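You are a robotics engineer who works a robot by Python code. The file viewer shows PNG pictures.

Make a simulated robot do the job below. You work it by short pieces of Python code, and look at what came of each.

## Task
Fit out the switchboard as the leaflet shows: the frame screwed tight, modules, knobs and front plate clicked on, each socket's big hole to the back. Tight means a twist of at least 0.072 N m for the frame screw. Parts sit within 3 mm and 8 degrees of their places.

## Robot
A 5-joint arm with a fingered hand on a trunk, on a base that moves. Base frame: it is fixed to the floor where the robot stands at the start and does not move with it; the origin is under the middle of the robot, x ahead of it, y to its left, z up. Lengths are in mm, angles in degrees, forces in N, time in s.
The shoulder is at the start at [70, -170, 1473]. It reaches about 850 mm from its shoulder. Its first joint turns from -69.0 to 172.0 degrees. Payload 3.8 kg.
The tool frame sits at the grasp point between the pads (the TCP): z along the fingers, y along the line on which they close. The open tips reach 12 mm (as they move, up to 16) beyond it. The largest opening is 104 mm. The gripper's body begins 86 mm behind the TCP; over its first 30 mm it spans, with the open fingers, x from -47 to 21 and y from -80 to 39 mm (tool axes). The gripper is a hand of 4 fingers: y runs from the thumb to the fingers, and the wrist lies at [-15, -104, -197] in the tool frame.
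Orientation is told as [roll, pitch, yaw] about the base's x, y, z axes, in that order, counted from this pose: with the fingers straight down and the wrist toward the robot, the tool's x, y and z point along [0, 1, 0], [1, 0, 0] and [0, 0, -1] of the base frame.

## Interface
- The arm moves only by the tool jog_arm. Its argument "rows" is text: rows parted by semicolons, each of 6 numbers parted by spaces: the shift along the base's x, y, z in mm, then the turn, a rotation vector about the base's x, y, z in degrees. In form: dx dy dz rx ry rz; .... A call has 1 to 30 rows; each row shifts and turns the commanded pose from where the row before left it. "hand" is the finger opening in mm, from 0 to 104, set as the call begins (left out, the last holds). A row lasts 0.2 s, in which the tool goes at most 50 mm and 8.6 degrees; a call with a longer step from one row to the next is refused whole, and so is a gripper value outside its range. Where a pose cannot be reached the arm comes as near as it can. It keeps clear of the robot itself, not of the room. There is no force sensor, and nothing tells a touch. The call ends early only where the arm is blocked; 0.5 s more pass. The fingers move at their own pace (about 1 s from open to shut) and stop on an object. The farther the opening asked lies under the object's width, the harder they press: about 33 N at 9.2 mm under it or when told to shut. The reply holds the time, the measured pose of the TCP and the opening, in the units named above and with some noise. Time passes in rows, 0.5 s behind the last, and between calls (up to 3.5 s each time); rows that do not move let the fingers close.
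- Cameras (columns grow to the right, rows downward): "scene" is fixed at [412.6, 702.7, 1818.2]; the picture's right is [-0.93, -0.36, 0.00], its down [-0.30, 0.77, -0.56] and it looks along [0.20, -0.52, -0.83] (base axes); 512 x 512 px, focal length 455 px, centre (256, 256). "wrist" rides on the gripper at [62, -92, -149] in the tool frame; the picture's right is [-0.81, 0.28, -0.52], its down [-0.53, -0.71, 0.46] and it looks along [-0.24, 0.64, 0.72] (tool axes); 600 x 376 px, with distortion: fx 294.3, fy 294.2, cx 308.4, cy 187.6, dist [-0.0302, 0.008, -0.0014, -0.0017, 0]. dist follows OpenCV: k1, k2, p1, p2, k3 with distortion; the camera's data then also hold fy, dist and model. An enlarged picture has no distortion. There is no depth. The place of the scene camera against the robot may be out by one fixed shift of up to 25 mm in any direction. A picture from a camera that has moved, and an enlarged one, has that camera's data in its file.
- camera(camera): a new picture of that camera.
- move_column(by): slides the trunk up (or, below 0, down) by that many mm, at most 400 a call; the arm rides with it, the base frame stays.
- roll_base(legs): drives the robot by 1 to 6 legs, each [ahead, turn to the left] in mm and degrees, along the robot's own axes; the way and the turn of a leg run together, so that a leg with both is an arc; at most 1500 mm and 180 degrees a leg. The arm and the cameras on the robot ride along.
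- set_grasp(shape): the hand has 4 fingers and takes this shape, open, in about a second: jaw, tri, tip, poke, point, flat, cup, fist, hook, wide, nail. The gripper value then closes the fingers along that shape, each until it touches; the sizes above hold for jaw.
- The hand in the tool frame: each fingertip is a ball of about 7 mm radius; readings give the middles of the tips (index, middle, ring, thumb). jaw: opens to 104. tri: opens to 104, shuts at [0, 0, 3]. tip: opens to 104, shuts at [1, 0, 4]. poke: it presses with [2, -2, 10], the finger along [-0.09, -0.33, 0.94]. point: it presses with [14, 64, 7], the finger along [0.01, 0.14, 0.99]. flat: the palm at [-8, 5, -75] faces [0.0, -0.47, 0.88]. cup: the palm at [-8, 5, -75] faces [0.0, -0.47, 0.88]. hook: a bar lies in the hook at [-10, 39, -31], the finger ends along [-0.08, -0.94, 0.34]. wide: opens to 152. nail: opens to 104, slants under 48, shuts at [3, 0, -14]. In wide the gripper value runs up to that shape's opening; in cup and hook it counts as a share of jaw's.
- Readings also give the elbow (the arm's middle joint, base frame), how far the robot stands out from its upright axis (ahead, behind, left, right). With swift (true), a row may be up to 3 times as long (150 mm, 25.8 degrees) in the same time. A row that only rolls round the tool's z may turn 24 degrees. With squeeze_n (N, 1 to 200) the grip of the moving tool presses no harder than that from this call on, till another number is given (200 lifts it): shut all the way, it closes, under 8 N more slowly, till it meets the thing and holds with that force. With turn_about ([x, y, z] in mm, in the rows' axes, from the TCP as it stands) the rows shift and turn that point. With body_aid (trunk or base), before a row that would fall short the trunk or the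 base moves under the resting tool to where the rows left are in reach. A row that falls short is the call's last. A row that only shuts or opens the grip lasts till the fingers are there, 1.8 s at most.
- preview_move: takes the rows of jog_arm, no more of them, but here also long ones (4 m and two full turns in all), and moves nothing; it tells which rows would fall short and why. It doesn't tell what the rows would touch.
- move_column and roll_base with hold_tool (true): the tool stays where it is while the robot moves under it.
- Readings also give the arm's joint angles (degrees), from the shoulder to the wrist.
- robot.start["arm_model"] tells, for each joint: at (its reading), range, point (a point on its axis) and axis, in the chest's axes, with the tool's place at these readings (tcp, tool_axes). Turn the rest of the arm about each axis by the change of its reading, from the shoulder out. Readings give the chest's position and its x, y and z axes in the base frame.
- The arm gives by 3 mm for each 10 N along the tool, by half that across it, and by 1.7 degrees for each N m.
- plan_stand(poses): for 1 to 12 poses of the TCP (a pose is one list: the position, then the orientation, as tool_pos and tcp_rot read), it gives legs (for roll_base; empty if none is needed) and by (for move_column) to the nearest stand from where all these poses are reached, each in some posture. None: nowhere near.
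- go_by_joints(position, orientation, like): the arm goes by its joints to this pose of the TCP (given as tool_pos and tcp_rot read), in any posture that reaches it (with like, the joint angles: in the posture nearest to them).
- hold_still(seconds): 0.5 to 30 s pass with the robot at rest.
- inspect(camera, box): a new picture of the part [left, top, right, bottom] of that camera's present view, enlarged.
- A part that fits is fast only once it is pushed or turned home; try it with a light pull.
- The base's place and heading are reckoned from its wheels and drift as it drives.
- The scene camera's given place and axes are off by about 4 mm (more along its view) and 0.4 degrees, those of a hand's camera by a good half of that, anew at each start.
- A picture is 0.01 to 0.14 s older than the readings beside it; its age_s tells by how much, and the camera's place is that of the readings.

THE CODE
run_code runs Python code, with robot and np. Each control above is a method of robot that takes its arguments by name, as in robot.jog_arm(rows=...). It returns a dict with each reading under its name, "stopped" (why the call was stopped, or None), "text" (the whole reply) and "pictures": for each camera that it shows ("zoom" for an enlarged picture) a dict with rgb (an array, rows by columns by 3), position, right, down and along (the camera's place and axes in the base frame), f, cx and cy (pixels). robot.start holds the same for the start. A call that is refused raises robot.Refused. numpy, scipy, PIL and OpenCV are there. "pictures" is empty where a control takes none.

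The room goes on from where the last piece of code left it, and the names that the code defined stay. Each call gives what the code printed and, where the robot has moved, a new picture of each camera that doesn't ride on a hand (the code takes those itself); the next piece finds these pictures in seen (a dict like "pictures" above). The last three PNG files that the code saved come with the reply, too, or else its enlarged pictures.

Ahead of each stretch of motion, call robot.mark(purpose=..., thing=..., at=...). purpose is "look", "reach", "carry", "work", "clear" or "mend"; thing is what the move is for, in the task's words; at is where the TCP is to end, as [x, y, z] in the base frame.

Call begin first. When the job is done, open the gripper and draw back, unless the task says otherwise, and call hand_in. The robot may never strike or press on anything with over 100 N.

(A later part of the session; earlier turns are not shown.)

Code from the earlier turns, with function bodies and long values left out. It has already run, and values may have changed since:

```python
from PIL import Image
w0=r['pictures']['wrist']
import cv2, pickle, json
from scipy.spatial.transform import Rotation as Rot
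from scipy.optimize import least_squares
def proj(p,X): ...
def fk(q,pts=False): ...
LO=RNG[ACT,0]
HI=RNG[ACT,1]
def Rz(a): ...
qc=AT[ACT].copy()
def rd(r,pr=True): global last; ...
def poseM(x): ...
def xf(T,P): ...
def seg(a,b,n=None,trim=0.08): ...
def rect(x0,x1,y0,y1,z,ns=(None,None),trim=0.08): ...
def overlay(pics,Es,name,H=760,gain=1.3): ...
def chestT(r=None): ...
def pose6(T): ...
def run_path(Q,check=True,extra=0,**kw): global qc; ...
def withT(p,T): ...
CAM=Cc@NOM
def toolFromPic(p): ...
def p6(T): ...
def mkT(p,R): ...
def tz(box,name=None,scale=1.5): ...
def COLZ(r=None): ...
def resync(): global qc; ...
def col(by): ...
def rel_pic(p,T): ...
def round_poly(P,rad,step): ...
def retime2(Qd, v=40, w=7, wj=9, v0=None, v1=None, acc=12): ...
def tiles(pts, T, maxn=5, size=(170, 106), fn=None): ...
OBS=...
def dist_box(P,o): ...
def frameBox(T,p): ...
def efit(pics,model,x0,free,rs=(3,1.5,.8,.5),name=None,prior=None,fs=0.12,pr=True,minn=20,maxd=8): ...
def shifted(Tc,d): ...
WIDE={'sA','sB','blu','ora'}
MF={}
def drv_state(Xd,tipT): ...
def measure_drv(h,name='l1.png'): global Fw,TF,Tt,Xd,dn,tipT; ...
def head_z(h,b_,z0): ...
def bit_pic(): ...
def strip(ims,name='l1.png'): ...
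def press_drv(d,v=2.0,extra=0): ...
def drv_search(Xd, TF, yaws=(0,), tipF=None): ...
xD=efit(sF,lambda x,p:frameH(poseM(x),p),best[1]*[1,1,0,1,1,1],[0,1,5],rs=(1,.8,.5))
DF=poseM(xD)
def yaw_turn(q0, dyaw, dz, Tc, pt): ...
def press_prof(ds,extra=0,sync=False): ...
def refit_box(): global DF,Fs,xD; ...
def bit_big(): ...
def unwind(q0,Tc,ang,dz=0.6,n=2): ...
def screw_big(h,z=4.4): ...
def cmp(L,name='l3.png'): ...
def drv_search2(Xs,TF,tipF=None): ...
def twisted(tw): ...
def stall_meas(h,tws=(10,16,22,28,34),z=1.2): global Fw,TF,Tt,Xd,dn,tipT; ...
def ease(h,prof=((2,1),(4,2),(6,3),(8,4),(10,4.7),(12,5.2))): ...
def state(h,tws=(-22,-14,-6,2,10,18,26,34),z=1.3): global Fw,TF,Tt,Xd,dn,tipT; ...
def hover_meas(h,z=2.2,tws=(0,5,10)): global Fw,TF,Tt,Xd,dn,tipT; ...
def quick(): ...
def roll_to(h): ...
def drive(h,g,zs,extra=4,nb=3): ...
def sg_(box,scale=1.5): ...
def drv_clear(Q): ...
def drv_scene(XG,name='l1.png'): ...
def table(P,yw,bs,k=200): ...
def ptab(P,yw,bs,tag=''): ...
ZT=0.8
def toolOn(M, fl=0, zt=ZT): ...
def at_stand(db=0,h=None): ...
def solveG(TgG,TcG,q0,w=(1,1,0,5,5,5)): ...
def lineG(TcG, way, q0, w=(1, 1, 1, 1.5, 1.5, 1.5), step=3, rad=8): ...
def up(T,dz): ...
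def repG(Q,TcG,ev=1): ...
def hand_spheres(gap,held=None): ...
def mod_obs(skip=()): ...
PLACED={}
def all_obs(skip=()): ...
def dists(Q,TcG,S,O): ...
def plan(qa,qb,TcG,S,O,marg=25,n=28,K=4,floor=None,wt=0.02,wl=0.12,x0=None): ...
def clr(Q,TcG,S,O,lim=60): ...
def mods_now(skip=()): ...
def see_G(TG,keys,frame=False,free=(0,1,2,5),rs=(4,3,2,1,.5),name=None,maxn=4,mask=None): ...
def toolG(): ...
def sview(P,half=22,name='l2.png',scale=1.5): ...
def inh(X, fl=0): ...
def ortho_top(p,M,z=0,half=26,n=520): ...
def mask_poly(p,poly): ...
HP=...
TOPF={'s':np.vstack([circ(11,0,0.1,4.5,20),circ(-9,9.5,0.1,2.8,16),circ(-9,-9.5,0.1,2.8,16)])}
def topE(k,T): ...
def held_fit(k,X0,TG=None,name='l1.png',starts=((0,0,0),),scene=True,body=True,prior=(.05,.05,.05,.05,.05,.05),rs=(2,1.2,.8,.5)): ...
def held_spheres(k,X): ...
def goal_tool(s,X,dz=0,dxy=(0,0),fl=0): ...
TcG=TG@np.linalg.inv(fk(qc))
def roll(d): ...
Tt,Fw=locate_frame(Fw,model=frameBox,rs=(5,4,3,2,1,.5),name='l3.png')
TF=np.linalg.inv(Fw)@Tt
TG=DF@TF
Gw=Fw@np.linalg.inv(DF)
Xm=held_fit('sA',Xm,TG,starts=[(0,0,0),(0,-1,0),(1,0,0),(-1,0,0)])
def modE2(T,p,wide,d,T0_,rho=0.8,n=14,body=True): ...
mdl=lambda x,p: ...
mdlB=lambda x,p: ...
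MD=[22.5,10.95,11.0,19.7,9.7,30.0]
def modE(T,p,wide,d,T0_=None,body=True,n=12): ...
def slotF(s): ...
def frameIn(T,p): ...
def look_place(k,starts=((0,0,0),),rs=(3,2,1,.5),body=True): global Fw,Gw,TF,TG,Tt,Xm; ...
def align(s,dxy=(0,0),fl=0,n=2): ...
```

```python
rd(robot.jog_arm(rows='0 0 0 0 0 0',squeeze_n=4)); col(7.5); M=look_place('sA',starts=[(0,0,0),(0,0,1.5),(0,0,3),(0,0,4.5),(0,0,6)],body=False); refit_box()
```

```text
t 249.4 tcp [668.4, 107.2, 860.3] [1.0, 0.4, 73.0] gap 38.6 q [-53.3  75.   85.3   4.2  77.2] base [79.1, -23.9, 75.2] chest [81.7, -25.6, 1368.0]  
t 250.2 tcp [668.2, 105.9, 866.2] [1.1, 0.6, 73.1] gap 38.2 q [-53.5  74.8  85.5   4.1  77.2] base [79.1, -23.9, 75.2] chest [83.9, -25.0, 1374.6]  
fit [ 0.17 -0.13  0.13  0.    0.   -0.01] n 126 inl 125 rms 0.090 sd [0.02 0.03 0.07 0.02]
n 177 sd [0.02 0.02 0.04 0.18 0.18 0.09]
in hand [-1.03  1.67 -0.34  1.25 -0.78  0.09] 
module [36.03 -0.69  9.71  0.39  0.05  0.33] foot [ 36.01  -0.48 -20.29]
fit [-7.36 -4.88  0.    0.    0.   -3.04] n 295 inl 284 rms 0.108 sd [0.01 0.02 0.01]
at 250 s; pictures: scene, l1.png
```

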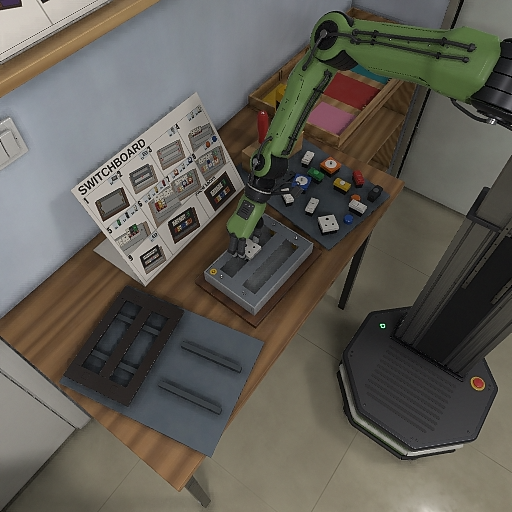

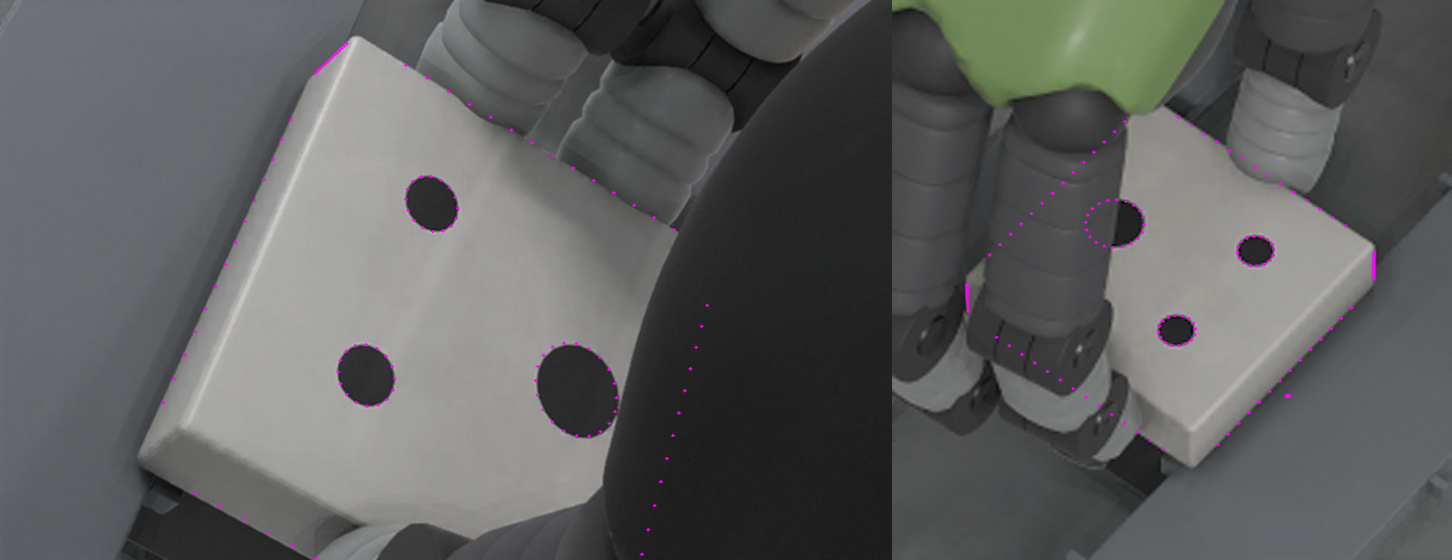

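```python
PLACED['sA']=slotF('B3')
def sync():
    global TcG
    resync(); TcG=TG@np.linalg.inv(fk(qc)); return TcG
def chestG(): return np.linalg.inv(Gw)@chestT()
def options(k,fl,s,seedp,dbs=(0,)):
    T0=chestG(); Tp=toolOn(poseM(MF[k]),fl); Tq=DF@toolOn(slotF(s))
    for db in dbs:
        q,e=solveG(Tp,shifted(T0,db),np.array(seedp,float)); q2,e2=solveG(Tq,shifted(T0,db),np.array([-12,37,77,-69,99.]))
        f=lambda q,e:'%s h %d m %d %s'%(q.round(0),COLZ()+e[2],min((q-LO).min(),(HI-q).min()),'' if np.abs(e[[0,1,3,4,5]]).max()<.05 else 'NO')
        print(db,'pick',f(q,e),'| place',f(q2,e2))
options('wB',180,'B2',[-59,50,70,28,41],(-60,-30,0))
```

```text
-60 pick [-58.  53.  74.  24.  45.] h 1427 m 7  | place [ -2.  37.  77. -77.  93.] h 1421 m 38 
-30 pick [-59.  50.  70.  28.  42.] h 1434 m 7  | place [ -6.  37.  77. -73.  96.] h 1442 m 42 
0 pick [-59.  48.  67.  32.  40.] h 1439 m 7  | place [-11.  37.  77. -70.  99.] h 1459 m 45
at 250 s; pictures: none, as the robot has not moved
```

```python
THING={'sA':'first socket','sB':'second socket','wA':'white switch','wB':'white switch','wC':'white switch','wD':'white switch','blk':'black module','grn':'green module','red':'red module','yel':'yellow module','blu':'blue dimmer','ora':'orange dimmer'}
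def plan_pick(k,fl,seed,db,hov=24,zt=ZT):
    global PK
    resync(); T0=chestG(); Tp=toolOn(poseM(MF[k]),fl,zt); q,e=solveG(Tp,shifted(T0,db),np.array(seed,float)); assert np.abs(e[[0,1,3,4,5]]).max()<.05
    dh=e[2]; TcP=up(shifted(T0,db),dh); Qv=lineG(TcP,[up(Tp,hov)],q); qh=Qv[-1]
    PK=dict(k=k,fl=fl,db=db,dh=dh,qh=qh,qp=q,Tp=Tp,zt=zt); print('dh',dh,'h',COLZ()+dh,'pick',q.round(0),'hover',qh.round(0),pose6(TcP@fk(qh))); return PK
ZT=1.5
PK=plan_pick('wB',180,[-59,48,67,32,40],0,zt=ZT)
TcU=up(chestG(),PK['dh']); S=hand_spheres(58); O=all_obs()
Qb=plan(qc,PK['qh'],TcU,S,O,marg=20); repG(Qb,TcU,10); clr(Qb,TcU,S,O,40)
```

```text
dh 64.58671826416276 h 1440.5867182641628 pick [-59.  48.  67.  32.  40.] hover [-63.  53.  69.  34.  44.] [ -13.4  -242.87    7.33    3.8     0.78  102.14]
[-54.  75.  86.   4.  77.] [29. -9. 77.] [ 0.9  0.8 87.2]
[-55.  71.  83.   8.  73.] [ 27. -43.  60.] [ 1.8  1.8 89. ]
[-56.  69.  82.  11.  69.] [ 20. -64.  49.] [ 2.2  1.6 90.8]
[-56.  68.  81.  15.  65.] [ 15. -76.  48.] [ 2.6  1.1 95.3]
[-59.  69.  78.  24.  61.] [  13. -102.   50.] [  4.2   1.2 102. ]
[-63.  67.  74.  32.  56.] [  10. -153.   46.] [  6.6   1.8 105.5]
[-65.  61.  72.  35.  52.] [  -2. -208.   31.] [  7.4   2.1 103.7]
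[-64.  55.  70.  34.  48.] [ -14. -239.   15.] [  6.2   1.9 101.3]
[-63.  53.  69.  34.  44.] [ -13. -243.    7.] [  3.8   0.8 102.1]
[-63.  53.  69.  34.  44.] [ -13. -243.    7.] [  3.8   0.8 102.1]
{'box': 15, 'sB': 19, 'wB': 11, 'blu': 31}
at 250 s; pictures: none, as the robot has not moved
```

```python
def mk(p,thing,P): robot.mark(purpose=p,thing=thing,at=xf(Gw,np.array(P)).round(0).tolist())
mk('clear','first socket',TG[:3,3]+[0,0,PK['dh']]); rd(robot.jog_arm(rows='0 0 0 0 0 0',hand=56)); col(PK['dh'])
mk('reach',THING['wB'],PK['Tp'][:3,3]); run_path(retime2(Qb,v=40,w=8,v0=14,v1=8))
def near(k,n=4):
    ks=[j for j in MF if j not in PLACED and j!=k]; Ti=np.linalg.inv(TG); base=withT({a:v for a,v in w0.items() if a!='rgb'},CAM); out=[]
    for j in ks:
        P=xf(Ti,MF[j][:3]); u=proj(base,P)
        if (P-CAM[:3,3])@CAM[:3,2]>50 and 20<u[0]<580 and 15<u[1]<360 and not(u[0]>275 and u[1]>120): out.append((np.linalg.norm(MF[j][:2]-MF[k][:2]),j))
    return [j for _,j in sorted(out)[:n]]
def look_pick(k,name='l1.png',frame=None):
    global TG
    TG=toolG(); T0=TG; ks=[k]+near(k); frame=(len(ks)<4) if frame is None else frame
    TG=see_G(TG,ks,frame=frame,rs=(5,3,2,1,.5)); T1=TG; TG=see_G(TG,[k],free=(0,1,5),rs=(1.5,1,.5),name=name,maxn=1)
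    print(ks,'read',pose6(T0),'\nseen',pose6(T1),'\nown ',pose6(TG),'\ngoal',pose6(PK['Tp']))
look_pick('wB')
```

```text
t 251.4 tcp [668.7, 105.2, 867.1] [1.1, 0.5, 73.1] gap 55.8 q [-53.3  74.7  85.4   4.2  77. ] base [79.1, -23.9, 75.2] chest [82.2, -23.9, 1375.3]  
t 252.8 tcp [668.4, 104.6, 931.5] [1.1, 0.5, 73.1] gap 56.6 q [-53.4  74.6  85.4   4.1  76.9] base [79.1, -23.9, 75.2] chest [83.3, -24.8, 1440.2]  
t 255.2 tcp [569.9, -111.1, 860.6] [4.0, 0.0, 88.0] gap 56.6 q [-62.7  52.6  68.3  35.2  43.8] base [79.1, -23.9, 75.2] chest [83.0, -23.8, 1438.5]  
   cmd [ 569.03 -110.55  860.19    3.93    0.51   88.  ] dq [ 0.22 -0.19 -0.63  0.71 -0.15]
fit [-2.56 -1.24  1.12  0.    0.   -0.  ] n 342 inl 334 rms 0.100 sd [0.02 0.02 0.02 0.  ]
fit [-0.02 -0.07  0.    0.    0.   -0.35] n 40 inl 25 rms 0.028 sd [0.03 0.04 0.16]
['wB', 'sB', 'wA'] read [ -14.19 -243.15    6.92    3.87    0.27  102.13] 
seen [ -11.64 -241.91    5.8     3.87    0.27  102.13] 
own  [ -11.62 -241.84    5.8     3.87    0.27  102.48] 
goal [ -14.14 -243.07  -14.37    0.      0.     99.77]
at 255 s; pictures: scene, l1.png
```

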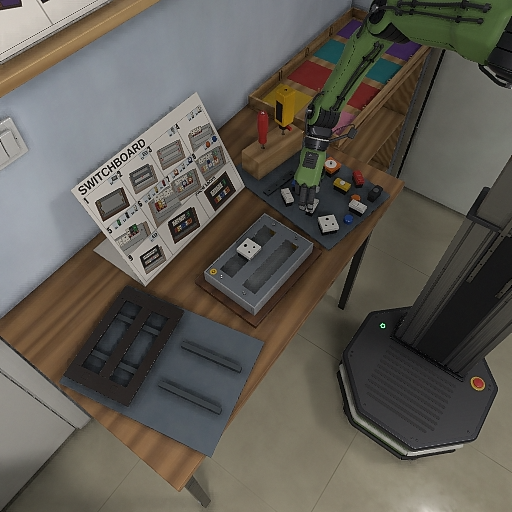

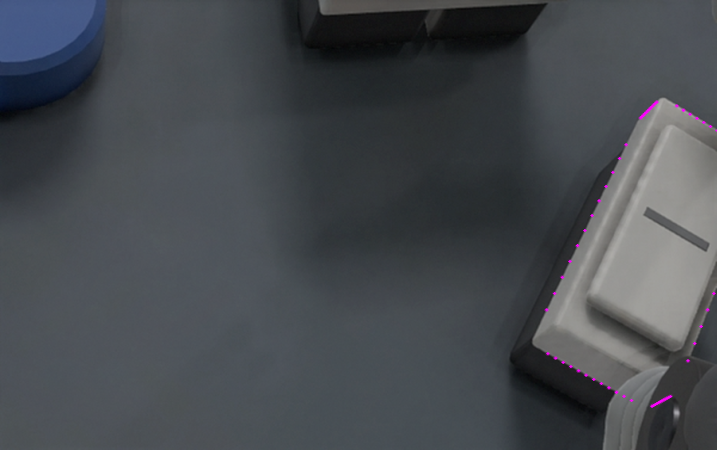

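```python
def look_pick(k,name='l1.png',frame=None):
    global TG
    TG=toolG(); T0=TG; ks=[k]+near(k); frame=(len(ks)<4) if frame is None else frame
    TG=see_G(TG,ks,frame=frame,rs=(5,3,2,1,.5),name=name)
    print(ks,'read',pose6(T0),'\nseen',pose6(TG),'\ngoal',pose6(PK['Tp']))
def descend():
    sync(); Tp=PK['Tp']; A=TcG@fk(qc); Qd=lineG(TcG,[up(Tp,max(8,(A[2,3]-Tp[2,3])*.55)),Tp],qc,step=1.5,rad=6); print('end',pose6(TcG@fk(Qd[-1])))
    run_path(retime2(Qd,v=9,w=3,v0=6,v1=3))
look_pick('wB',name=None); descend(); look_pick('wB',name=None)
Xm=np.linalg.inv(TG)@poseM(MF['wB']); FL_=180; print(inh(Xm,FL_))
pw=tz([235,195,365,277],None,1.5); psn=rel_pic(sview(MF['wB'][:3]-[0,0,10],half=15,name=None,scale=1.2),TG); overlay([pw,psn],[modE(Xm,p,False,MD) for p in (pw,psn)],'l1.png',H=560)
```

```text
fit [-2.56 -1.24  1.11  0.    0.   -0.  ] n 342 inl 335 rms 0.102 sd [0.02 0.02 0.02 0.  ]
['wB', 'sB', 'wA'] read [ -14.19 -243.15    6.92    3.87    0.27  102.13] 
seen [ -11.64 -241.91    5.8     3.87    0.27  102.13] 
goal [ -14.14 -243.07  -14.37    0.      0.     99.77]
end [ -14.09 -243.05  -14.54    0.31    0.09   99.97]
t 256.3 tcp [567.6, -113.1, 841.5] [0.3, 0.4, 86.1] gap 56.6 q [-59.9  49.   67.9  31.1  40. ] base [79.1, -23.9, 75.2] chest [82.8, -23.9, 1438.3]  
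   cmd [ 567.14 -112.13  839.71    0.36    0.03   85.81] dq [-0.42  0.59  0.83 -0.72  0.25]
fit [-1.38 -0.65 -0.43  0.    0.   -0.07] n 252 inl 239 rms 0.149 sd [0.02 0.03 0.03 0.01]
['wB', 'sB', 'wA'] read [ -14.93 -243.28  -12.7     0.4     0.68  100.24] 
seen [ -13.56 -242.63  -12.28    0.4     0.68  100.3 ] 
goal [ -14.14 -243.07  -14.37    0.      0.     99.77]
[ 0.29 -0.64 -2.81  0.39  0.68 -0.53]
at 256 s; pictures: scene, l1.png
```

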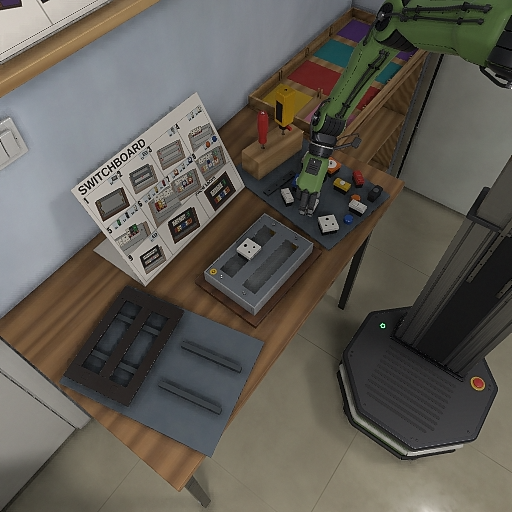

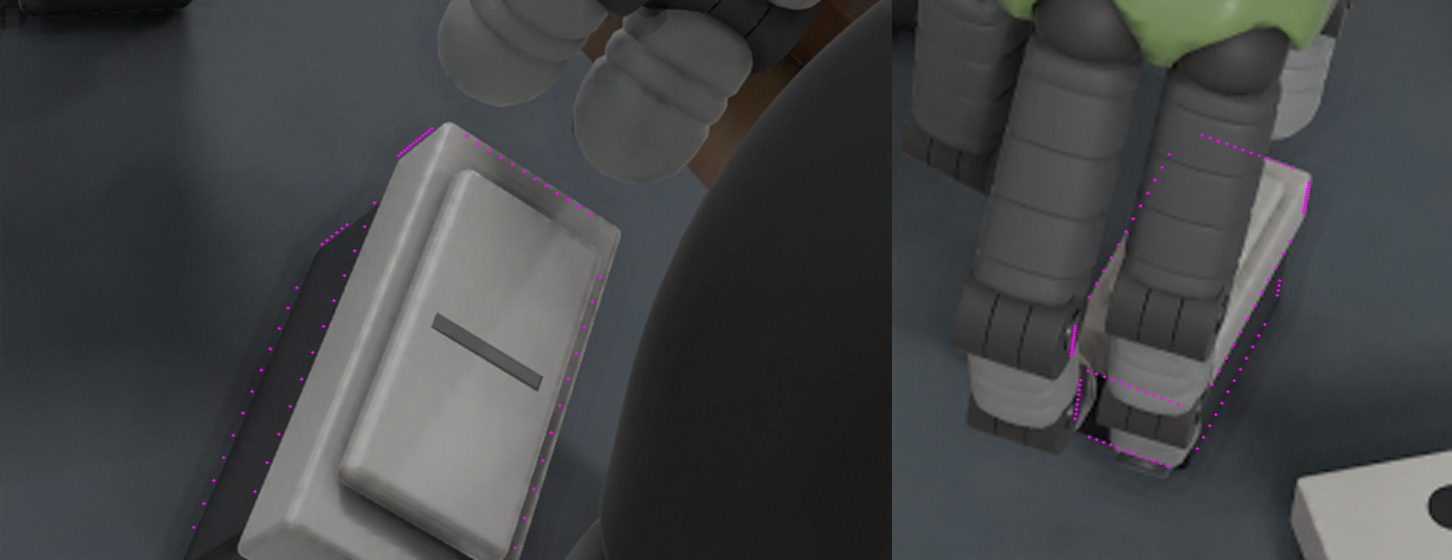

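```python
Xm1=held_fit('wB',Xm,TG,starts=[(0,0,0),(0,0,-1),(-.7,0,0),(-.7,0,-1)],scene=False,prior=(.05,.05,.05,3,3,.05),rs=(1.5,1,.6,.4)); print(inh(Xm1,FL_))
# rocker line: fit its size and height
ln=lambda h,a,b:rect(-a,a,-b,b,h,(2,10),.1)
pw=tz([235,195,365,277],None,1.5); pD=sview(MF['wD'][:3],half=12,name=None,scale=1.3); MDw=poseM(MF['wD'])
mD=lambda x,p:np.vstack([modE(MDw@poseM(x[:6]),p,False,MD,T0_=MDw)]); xw=efit([pD],mD,np.zeros(6),(0,1,5),rs=(1,.6,.4)); MDw=MDw@poseM(xw)
for h in(2,2.5,3,3.5,4):
    Image.fromarray(ortho_top(pw,Xm1,h,26,520)).save('l2.png') if h==3 else None
    g=cv2.cvtColor(ortho_top(pw,Xm1,h,10,400),cv2.COLOR_RGB2GRAY); g2=cv2.cvtColor(ortho_top(pD,MDw,h,10,400),cv2.COLOR_RGB2GRAY); o=[]
    for gg in(g,g2):
        sub=gg[150:250,50:350].astype(float); mk_=sub<(np.median(sub)+sub.min())/2; yy,xx=np.nonzero(mk_); o+= [-(yy.mean()+150-199.5)/20,-(xx.mean()+50-199.5)/20,yy.std()*12**.5/20,xx.std()*12**.5/20]
    print(h,np.round(o,2))
```

```text
n 71 sd [0.14 0.07 0.2  0.04 0.04 0.09]
[ 0.91 -0.57 -1.36  0.39  0.68 -0.82]
fit [-0.08 -0.22  0.    0.    0.    0.1 ] n 110 inl 93 rms 0.067 sd [0.03 0.02 0.09]
2 [-0.69  0.47  1.61 12.02  0.88 -0.4   1.56 11.86]
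2.5 [-0.4   0.27  1.6  11.98  0.47 -0.22  1.56 11.85]
3 [-0.1   0.05  1.6  11.93  0.06 -0.04  1.57 11.84]
3.5 [ 0.2  -0.14  1.6  11.89 -0.36  0.15  1.54 11.83]
4 [ 0.5  -0.34  1.6  11.85 -0.77  0.33  1.54 11.82]
at 256 s; pictures: l1.png, l2.png
```

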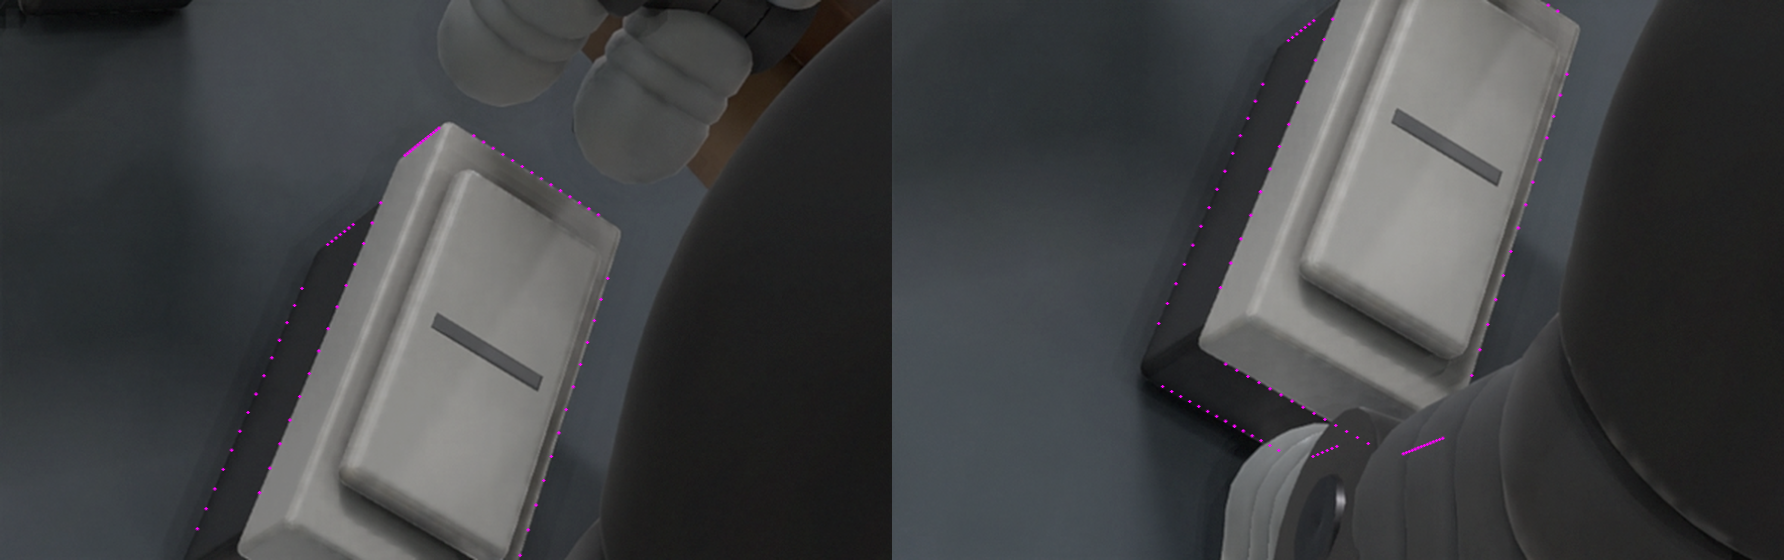

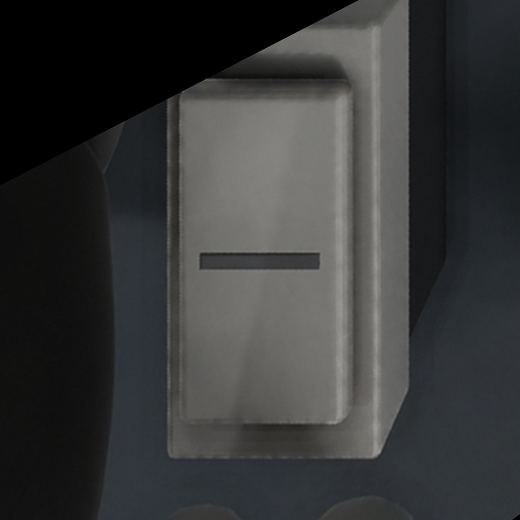

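```python
TOPF['w']=np.vstack([seg((.8,-6,3.1),(.8,6,3.1),12,.1),seg((-.8,-6,3.1),(-.8,6,3.1),12,.1),seg((-.8,6,3.1),(.8,6,3.1),4,.3),seg((-.8,-6,3.1),(.8,-6,3.1),4,.3)])
def inh(X,fl=None): return p6(toolOn(np.eye(4),FL_ if fl is None else fl,0)@X)
def held_fit(k,X0,TG=None,name='l1.png',starts=((0,0,0),),scene=True,body=True,prior=(.05,.05,.05,.05,.05,.05),rs=(2,1.2,.8,.5)):
    ps=[mask_poly(tz([235,195,365,277],None,1.5),HP),mask_poly(tz([225,225,355,307],None,1.5),HP)]
    if scene: ps=[ps[0],rel_pic(sview(xf(TG@X0,[0,0,-12]),half=17,name=None,scale=1.2),TG),ps[1]]
    best=None
    for d in starts:
        X=mkT(np.array(d[:3],float),np.eye(3))@X0@poseM(np.r_[0,0,0,d[3:] if len(d)>3 else (0,0,0)]); m0=lambda x,p:modE(X@poseM(x),p,k in WIDE,MD,T0_=X,body=body,n=14); mdl=lambda x,p:np.vstack([m0(x,p)]+topE(k,X@poseM(x)))
        try:
            x=efit(ps,m0 if k[0]=='w' else mdl,np.zeros(6),(0,1,5),rs=rs[:2],pr=False); x=efit(ps,mdl,x,range(6),rs=[min(r,.7) for r in rs[1:]] if k[0]=='w' else rs[1:],prior=lambda y:y*np.array(prior),pr=False)
        except Exception as e: continue
        if best is None or efit.n>best[0]: best=(efit.n,X@poseM(x),[mdl(x,p) for p in ps[:2]],efit.sd)
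    if name: overlay(ps[:2],best[2],name,H=560)
    print('n',best[0],'sd',best[3]); return best[1]
ST=[(0,0,0),(0,-1.2,0),(0,1.2,0),(1,0,0),(-1,0,0),(0,0,1),(0,0,-1)]
TG=poseM(MF['wB'])@np.linalg.inv(Xm1)
r=rd(robot.jog_arm(rows='0 0 0 0 0 0',hand=30,squeeze_n=10)); print(r['fingertips'])
Xm=held_fit('wB',Xm1,TG,starts=ST,scene=False); print(inh(Xm1),inh(Xm))
```

```text
t 257.4 tcp [567.6, -113.0, 841.5] [0.3, 0.4, 86.1] gap 39.2 q [-59.9  49.   67.9  31.1  40. ] base [79.1, -23.9, 75.2] chest [82.7, -23.9, 1438.3]  
[[8.1, 27.1, 3.7], [-7.6, 26.8, 4.1], [-24.6, -7.3, -60.3], [0.6, -27.4, 3.1]]
n 94 sd [0.14 0.09 0.23 0.22 0.29 0.13]
[ 0.91 -0.57 -2.16  0.39  0.68 -0.82] [ 0.47 -0.72 -1.7   0.52  0.54 -1.17]
at 257 s; pictures: scene, l1.png
```

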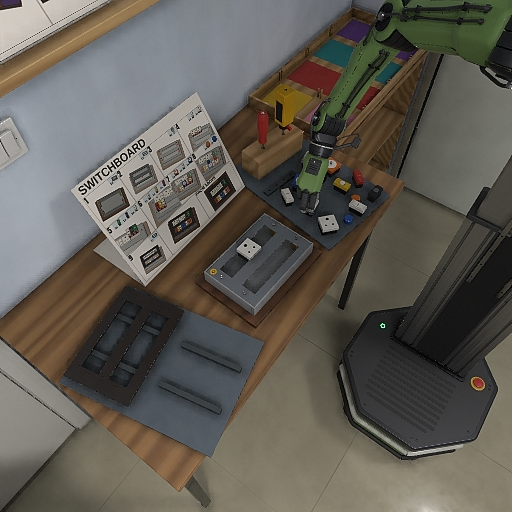

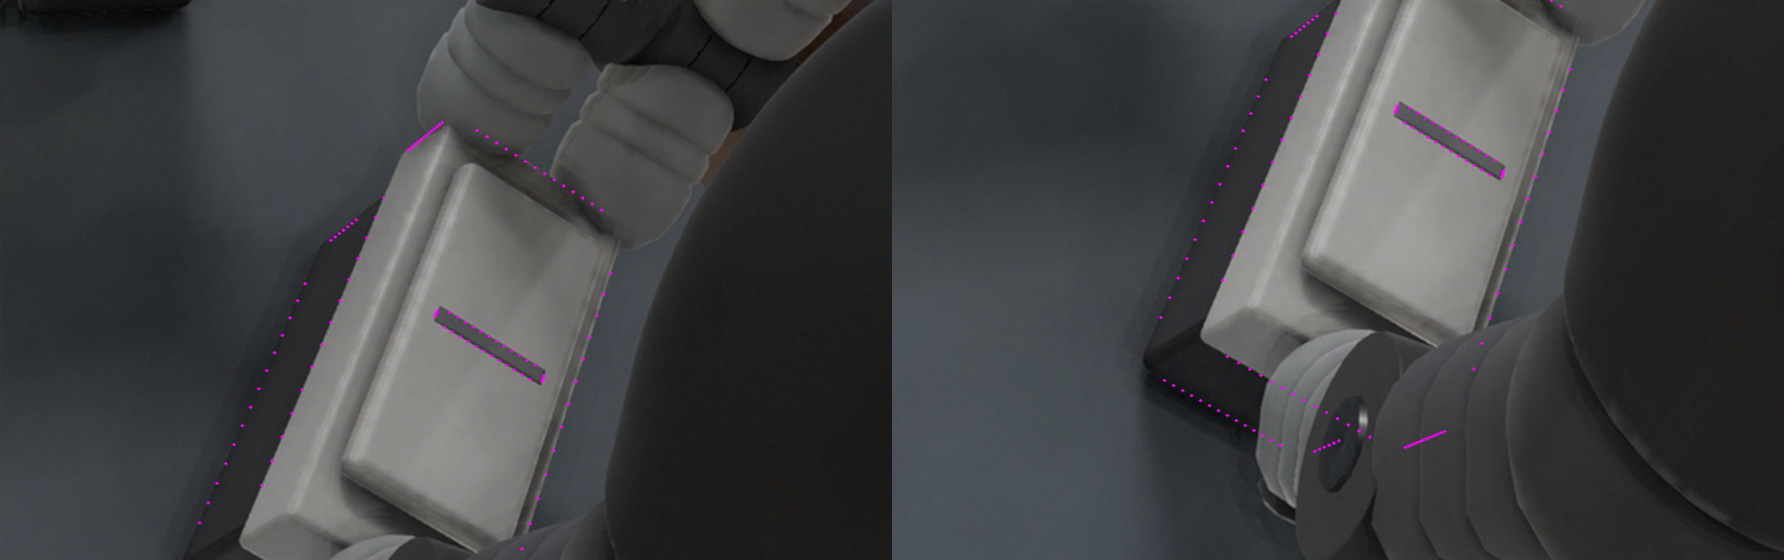

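```python
def plan_carry(k,s,db,hov=35,seed=(-12,37,77,-69,99.),minlift=36):
    global CR
    sync(); Tg=goal_tool(s,Xm,fl=FL_ if FL_ in(0,180) else 0); qP,e=solveG(Tg,shifted(TcG,db),np.array(seed,float)); assert np.abs(e[[0,1,3,4,5]]).max()<.05
    dh=e[2]+hov; lift=min(max(dh,minlift),1487-COLZ()); TcU=up(TcG,lift); S=hand_spheres(44,held_spheres(k,Xm)); O=all_obs(skip=(k,))
    print('lift',round(lift,1),'then',round(dh-lift,1),'h place',round(COLZ()+e[2]),qP.round(0))
    CR=dict(k=k,s=s,db=db,lift=lift,rest=dh-lift,qP=qP,Tg=Tg,S=S,O=O,TcU=TcU); return CR
def arm_carry(first='arm',marg=14,**kw):
    T=CR['TcU'] if first=='arm' else shifted(CR['TcU'],CR['db']); Qb=plan(qc,CR['qP'],T,CR['S'],CR['O'],marg=marg,**kw); repG(Qb,T,10); clr(Qb,T,CR['S'],CR['O'],30); CR['Q']=Qb; CR['first']=first
    if CR['db']:
        q=CR['qP'] if first=='arm' else qc; D={}
        for b in np.linspace(0,CR['db'],25):
            for j,v in dists([q],shifted(CR['TcU'],b),CR['S'],CR['O']).items(): D[j]=min(D.get(j,1e9),v[0])
        print('roll',{j:int(v) for j,v in D.items() if v<30})
plan_carry('wB','B2',0); arm_carry()
```

```text
lift 47.0 then 16.6 h place 1469 [-11.  37.  76. -67.  98.]
[-60.  49.  68.  31.  40.] [ -14. -242.   33.] [  0.4   0.7 100.6]
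[-59.  51.  71.  24.  46.] [ -10. -217.   31.] [ 0.8  2.5 95.7]
[-60.  56.  76.  19.  53.] [  -4. -188.   45.] [ 1.7  4.4 94.3]
[-60.  61.  81.  12.  60.] [   1. -149.   60.] [ 2.   5.8 91.7]
[-54.  61.  85.  -0.  69.] [ 11. -97.  63.] [-0.1  4.2 80.5]
[-44.  56.  87. -18.  76.] [ 22. -38.  62.] [-1.  -0.3 62.2]
[-33.  50.  88. -36.  83.] [27.  9. 63.] [ 0.9 -3.2 42. ]
[-22.  43.  84. -52.  90.] [36. 29. 54.] [ 2.2 -2.5 20.8]
[-11.  37.  76. -67.  98.] [32. 26. 31.] [ 0.5  0.5 -1.9]
[-11.  37.  76. -67.  98.] [32. 26. 31.] [ 0.5  0.5 -1.9]
{'box': -17}
at 257 s; pictures: none, as the robot has not moved
```

```python
def plan_carry(k,s,db,hov=36,seed=(-12,37,77,-69,99.),minlift=36):
    global CR
    sync(); fl=FL_ if FL_ in(0,180) else 0; Tg=goal_tool(s,Xm,fl=fl); qP,e=solveG(Tg,shifted(TcG,db),np.array(seed,float)); assert np.abs(e[[0,1,3,4,5]]).max()<.05
    dh=e[2]+22; lift=min(max(dh,minlift),1486-COLZ()); rest=dh-lift; rest=0 if abs(rest)<11 else rest; TcU=up(TcG,lift); S=hand_spheres(44,held_spheres(k,Xm)); O=all_obs(skip=(k,))
    TcE=up(shifted(TcU,db),rest); qH=lineG(TcE,[up(Tg,hov)],qP)[-1]
    print('lift',round(lift,1),'then',round(rest,1),'h place',round(COLZ()+e[2]),qH.round(0),pose6(TcE@fk(qH)))
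    CR=dict(k=k,s=s,db=db,lift=lift,rest=rest,qP=qH,Tg=Tg,S=S,O=O,TcU=TcU,fl=fl); return CR
def all_obs(skip=()):
    O=dict(OBS); O['box']=([DF[0,3],DF[1,3],-20],[80,120,24],xD[5]); O.update(mod_obs(skip))
    for j,T in PLACED.items(): M=DF@T; O['p'+j]=([M[0,3],M[1,3],5],[22.5,22.2 if j in WIDE else 11,15 if j in('blu','ora') else 6 if j in WIDE else 9],xD[5])
    return {k:v for k,v in O.items() if k not in skip}
plan_carry('wB','B2',0); arm_carry()
```

```text
lift 46.0 then 0 h place 1469 [-13.  39.  81. -71. 100.] [31.35 26.24 48.45  0.54 -0.82 -1.88]
[-60.  49.  68.  31.  40.] [ -14. -242.   32.] [  0.4   0.7 100.6]
[-59.  53.  73.  22.  48.] [  -7. -207.   36.] [ 1.1  3.1 96. ]
[-59.  57.  78.  14.  56.] [  -1. -167.   45.] [ 1.3  4.7 90.8]
[-56.  59.  83.   3.  65.] [   5. -126.   52.] [ 0.4  5.3 82.8]
[-51.  58.  87. -11.  73.] [ 14. -84.  55.] [-1.5  3.8 69.9]
[-42.  54.  89. -26.  80.] [ 23. -36.  57.] [-1.3 -0.1 53.2]
[-31.  48.  88. -41.  87.] [28. 12. 60.] [ 1.9 -2.9 35.1]
[-21.  43.  85. -56.  93.] [33. 36. 58.] [ 3.5 -2.4 16.7]
[-13.  39.  81. -71. 100.] [31. 26. 48.] [ 0.5 -0.8 -1.9]
[-13.  39.  81. -71. 100.] [31. 26. 48.] [ 0.5 -0.8 -1.9]
{'box': 10, 'psA': 7}
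at 257 s; pictures: none, as the robot has not moved
```

```python
def do_carry():
    mk('carry',THING[CR['k']]+' to its slot',CR['Tg'][:3,3]); col(CR['lift'])
    if CR['db'] and CR['first']!='arm': roll(CR['db'])
    run_path(retime2(CR['Q'],v=40,w=8,v0=12,v1=7))
    if CR['db'] and CR['first']=='arm': roll(CR['db']); rd(robot.hold_still(seconds=0.5),False)
    if CR['rest']: col(CR['rest'])
def frameAllE(T,p,T0_):
    E=frameBox(T,p); keep=np.ones(len(E),bool); Ti=np.linalg.inv(T0_); c=xf(Ti,p['position']); key=(id(p),T0_.tobytes(),len(PLACED))
    if key not in frameAllE.c:
        L=xf(Ti,frameBox(T0_,p)[:,:3]); u=(c-L)/np.linalg.norm(c-L,axis=1)[:,None]; Pq=(L[None]+np.linspace(0,45,30)[:,None,None]*u[None]).reshape(-1,3); hid=np.zeros(len(Pq),bool)
        for j,M in PLACED.items(): hid|=dist_box(Pq,([M[0,3],M[1,3],5.5],[22.5,22.2 if j in WIDE else 11,5.5],0))<1.5
        if len(frameAllE.c)>100: frameAllE.c.clear()
        frameAllE.c[key]=hid.reshape(30,-1).any(0)
    h=frameAllE.c[key]
    if len(h)==len(E): E[h]=np.r_[p['position']-1e3*np.array(p['along']),1,0,0]
    return E
frameAllE.c={}
def locate2(Fguess,rs=(3,2,1,.5),name=None,maxn=4,free=(0,1,2,5)):
    w=robot.camera(camera='wrist')['pictures']['wrist']; Tt=toolFromPic(w); X=np.linalg.inv(Tt)@Fguess
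    E=frameAllE(X,{'position':CAM[:3,3],'along':CAM[:3,2]},X); ps=tiles(E[:,:3],np.eye(4),maxn)
    for p in ps: mask_poly(p,[(372,112),(600,112),(600,376),(500,376),(500,310),(236,310),(250,240),(278,192),(315,165),(365,122)])
    x=efit(ps,lambda x,p:frameAllE(X@poseM(x),p,X),np.zeros(6),free,rs=rs)
    if name: overlay(ps[:2],[frameAllE(X@poseM(x),p,X) for p in ps[:2]],name,H=450)
    return Tt,Tt@X@poseM(x)
def look_place(k,starts=((0,0,0),),rs=(3,2,1,.5),body=True,name=None):
    global Tt,Fw,TF,TG,Gw,Xm
    Tt,Fw=locate2(Fw,rs=rs,name=name); TF=np.linalg.inv(Fw)@Tt; TG=DF@TF; Gw=Fw@np.linalg.inv(DF)
    Xm=held_fit(k,Xm,TG,starts=starts,body=body,rs=(1.5,1,.6,.4)); M=TF@Xm@mkT(np.zeros(3),Rz(CR['fl'])); print('in hand',inh(Xm),'\nmodule',p6(M),'foot',xf(M,[0,0,-30]),'slot',slotF(CR['s'])[:2,3])
    return M
do_carry(); M=look_place('wB',starts=ST,rs=(5,4,3,2,1,.5),name='l2.png'); tz([130,110,430,330],'l3.png',1.8)
```

```text
t 258.6 tcp [568.2, -111.5, 886.8] [0.5, 0.5, 86.2] gap 39.3 q [-60.   49.   68.   31.1  40.1] base [79.1, -23.9, 75.2] chest [83.7, -25.2, 1483.5]  
t 262.6 tcp [679.4, 136.4, 905.1] [0.5, -0.7, -16.5] gap 39.3 q [-12.7  38.3  80.4 -71.   99.5] base [79.1, -23.9, 75.2] chest [83.4, -24.2, 1485.5]  
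   cmd [678.93 137.59 905.96   0.79  -0.83 -16.31] dq [ 0.39 -0.23 -0.56 -0.06 -0.28]
fit [-2.11  0.09 -0.35  0.    0.   -0.08] n 154 inl 153 rms 0.067 sd [0.03 0.02 0.06 0.01]
n 179 sd [0.08 0.06 0.14 0.17 0.14 0.11]
in hand [ 0.23  0.11 -2.68  0.5   0.78 -0.69] 
module [37.47 32.75 47.09 -0.11 -1.77  0.03] foot [38.4  32.69 17.1 ] slot [36.   33.75]
at 263 s; pictures: scene, l2.png, l1.png, l3.png
```

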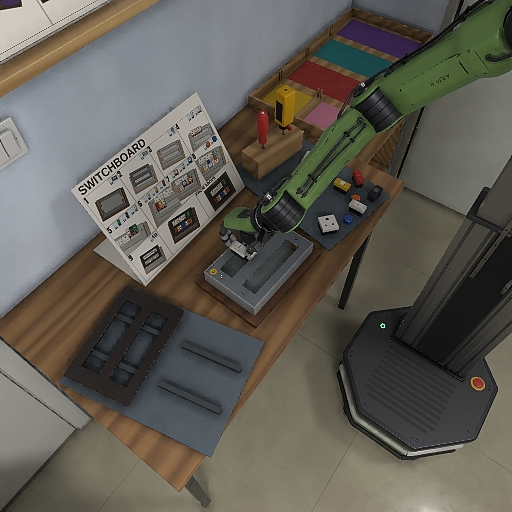

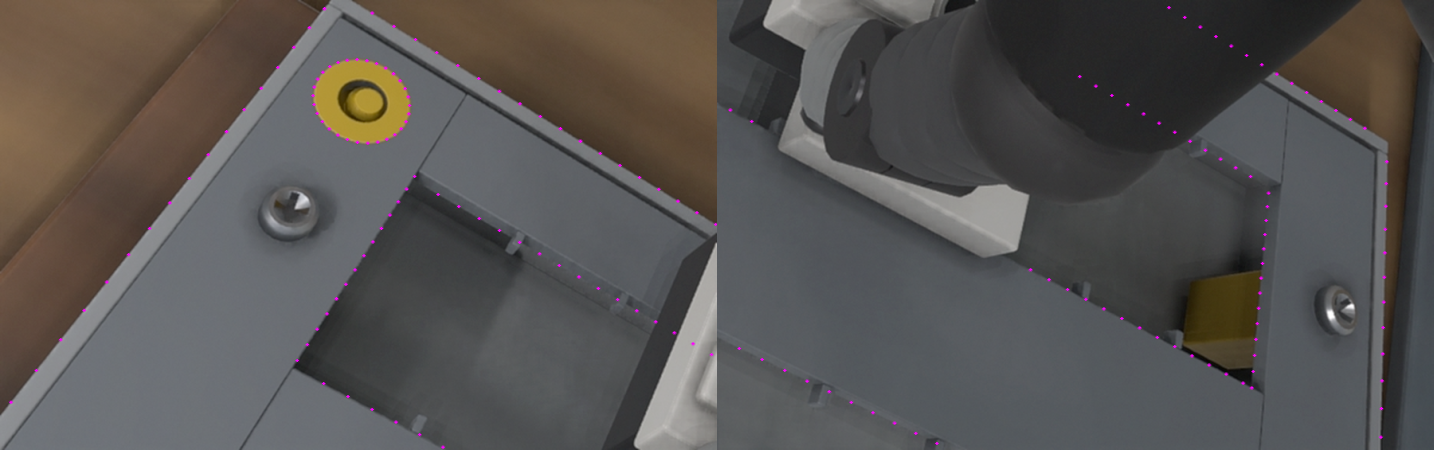

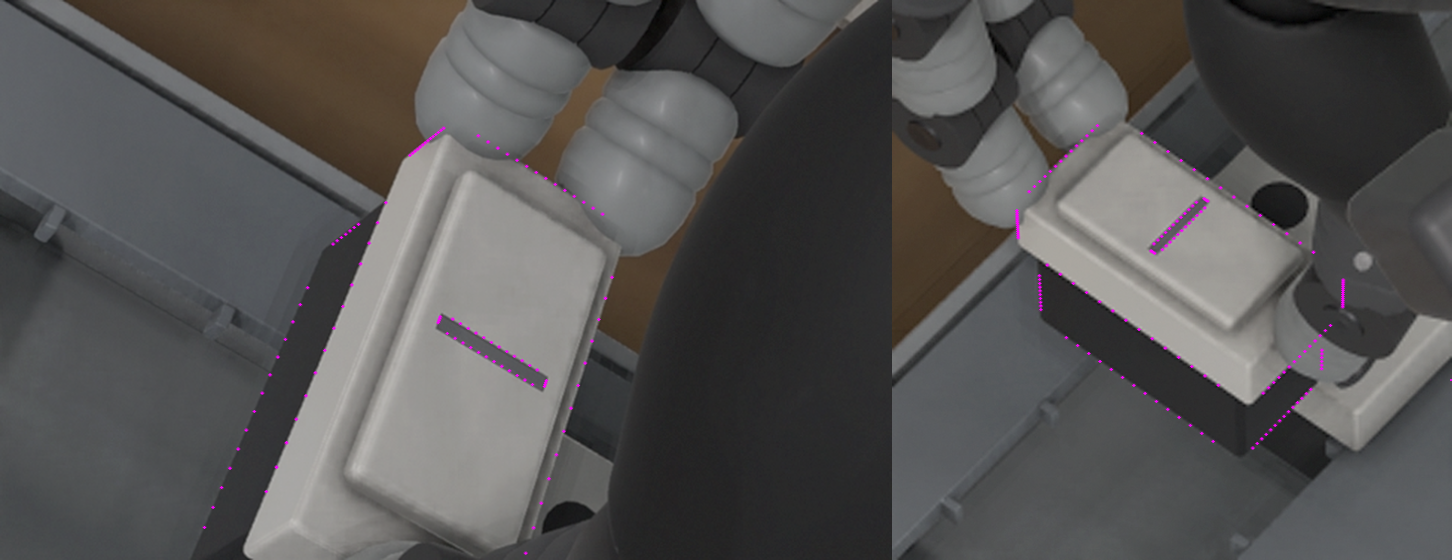

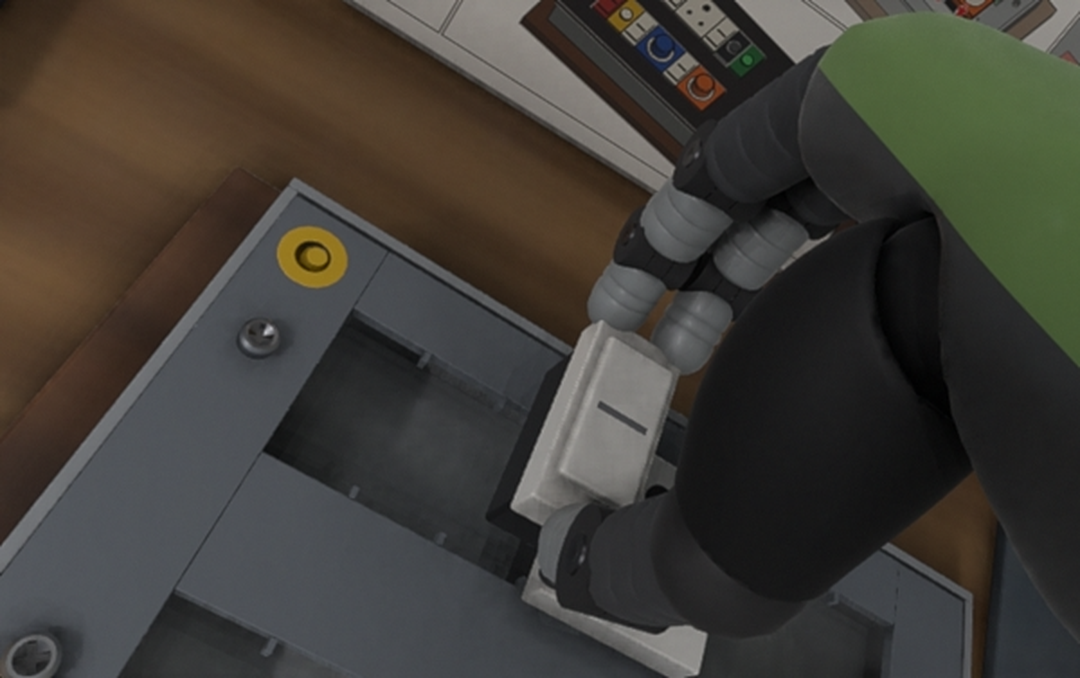

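```python
def foot_to(dz,dxy=(0,0),via=True,v=6):
    # module's foot to the slot's centre, dz above seated; attitude as level as the arm allows
    sync(); Tg=goal_tool(CR['s'],Xm,dz=dz,dxy=dxy,fl=CR['fl']); pt=xf(Xm,[0,0,-30]); A=TcG@fk(qc); Ti=np.linalg.inv(TcG); Pa=xf(A,pt); Pb=xf(Tg,pt)
    pts=[Pa]+([np.r_[Pb[:2],Pa[2]-min(2,(Pa[2]-Pb[2])*.2)]] if via and Pa[2]-Pb[2]>5 else [])+[Pb]; D=round_poly(pts,2,.5) if len(pts)>2 else np.linspace(Pa,Pb,5); Q=[qc.copy()]
    rv=Rot.from_matrix(Tg[:3,:3]@A[:3,:3].T).as_rotvec()
    for i,P in enumerate(D[1:]):
        R=Rot.from_rotvec(rv*min(1,2*(i+1)/len(D))).as_matrix()@A[:3,:3]
        def f(q): T=TcG@fk(q); return np.r_[10*(xf(T,pt)-P),np.degrees(Rot.from_matrix(T[:3,:3]@R.T).as_rotvec())*[1,1,2]]
        Q.append(least_squares(f,Q[-1]).x)
    print('end module',p6(np.linalg.inv(DF)@TcG@fk(Q[-1])@Xm@mkT(np.zeros(3),Rz(CR['fl'])))); return run_path(retime2(np.array(Q),v=v,w=2,v0=3,v1=2.5))
foot_to(22,(0,.25)); M=look_place('wB',starts=ST[:1]+ST[-2:])
```

```text
end module [35.7  34.   33.   -0.01 -0.58 -0.  ]
t 263.7 tcp [677.1, 138.7, 891.0] [0.8, 0.3, -16.6] gap 39.3 q [-11.6  37.1  77.3 -68.4  98.8] base [79.1, -23.9, 75.2] chest [83.4, -24.4, 1485.5]  
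   cmd [677.54 139.17 890.23   0.64   0.5  -16.53] dq [-0.35  0.13  0.4  -0.01  0.28]
fit [ 0.58 -0.42 -0.5   0.    0.    0.13] n 139 inl 139 rms 0.077 sd [0.04 0.02 0.06 0.02]
n 164 sd [0.07 0.06 0.13 0.18 0.14 0.1 ]
in hand [ 0.63 -0.12 -2.1   0.71  0.56 -0.71] 
module [34.87 33.21 34.   -0.11 -0.41 -0.1 ] foot [35.08 33.15  4.  ] slot [36.   33.75]
at 264 s; pictures: scene, l1.png
```

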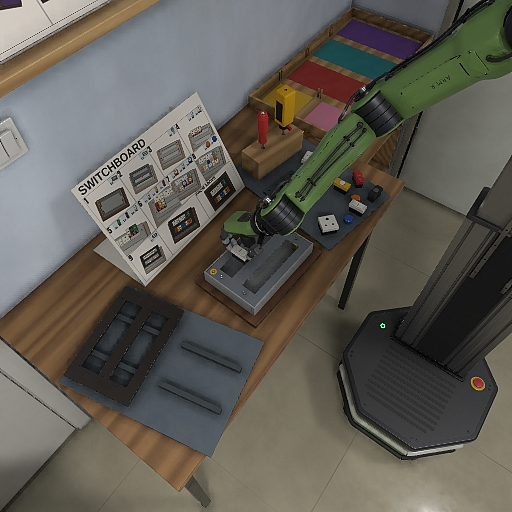

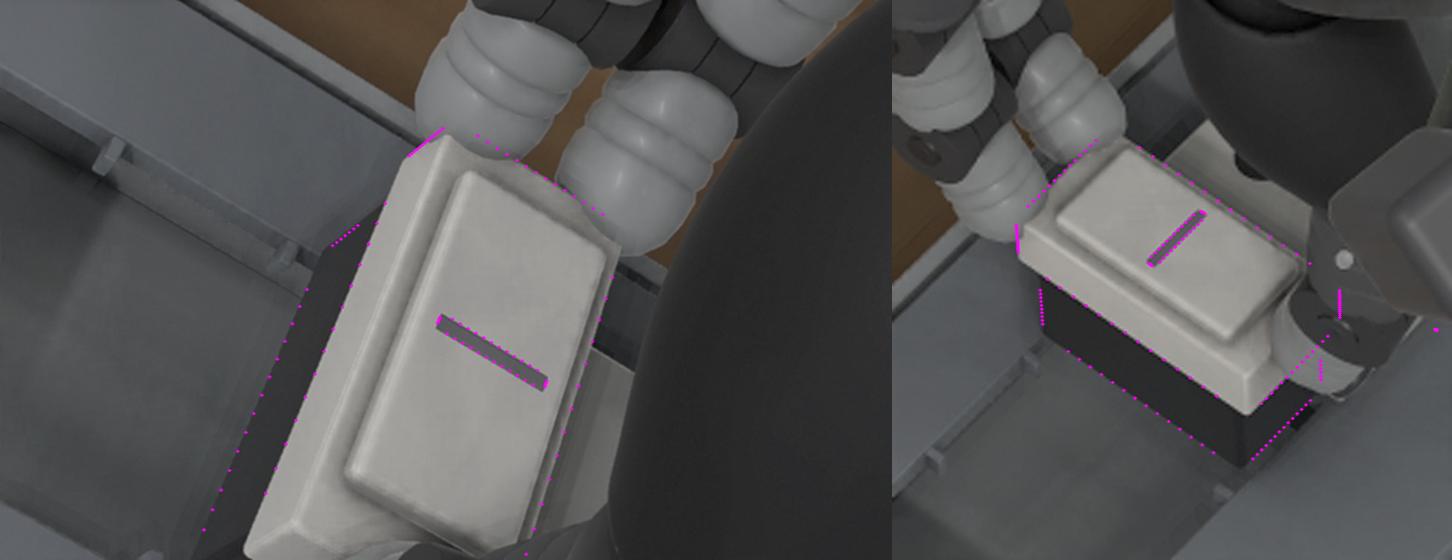

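```python
foot_to(11,(-.15,.1),v=4); M=look_place('wB',starts=ST[:1]+[(0,0,-1.5),(0,0,-3)])
```

```text
end module [36.06 33.85 22.    0.    0.41  0.  ]
t 264.7 tcp [679.1, 138.2, 880.0] [1.2, 1.2, -16.6] gap 39.0 q [-10.3  36.3  73.8 -65.6  98.2] base [79.1, -23.9, 75.2] chest [83.0, -25.0, 1485.7]  
   cmd [678.45 138.19 879.46   0.92   1.22 -16.4 ] dq [ 0.    0.11 -0.03  0.1   0.3 ]
fit [-0.63  0.16  0.73  0.    0.    0.03] n 162 inl 162 rms 0.084 sd [0.03 0.02 0.05 0.01]
n 166 sd [0.08 0.06 0.14 0.18 0.18 0.1 ]
in hand [ 0.72  0.03 -1.51  2.24  0.26 -0.49] 
module [36.46 34.25 23.61 -1.21  0.79  0.13] foot [36.05 33.62 -6.38] slot [36.   33.75]
at 265 s; pictures: scene, l1.png
```

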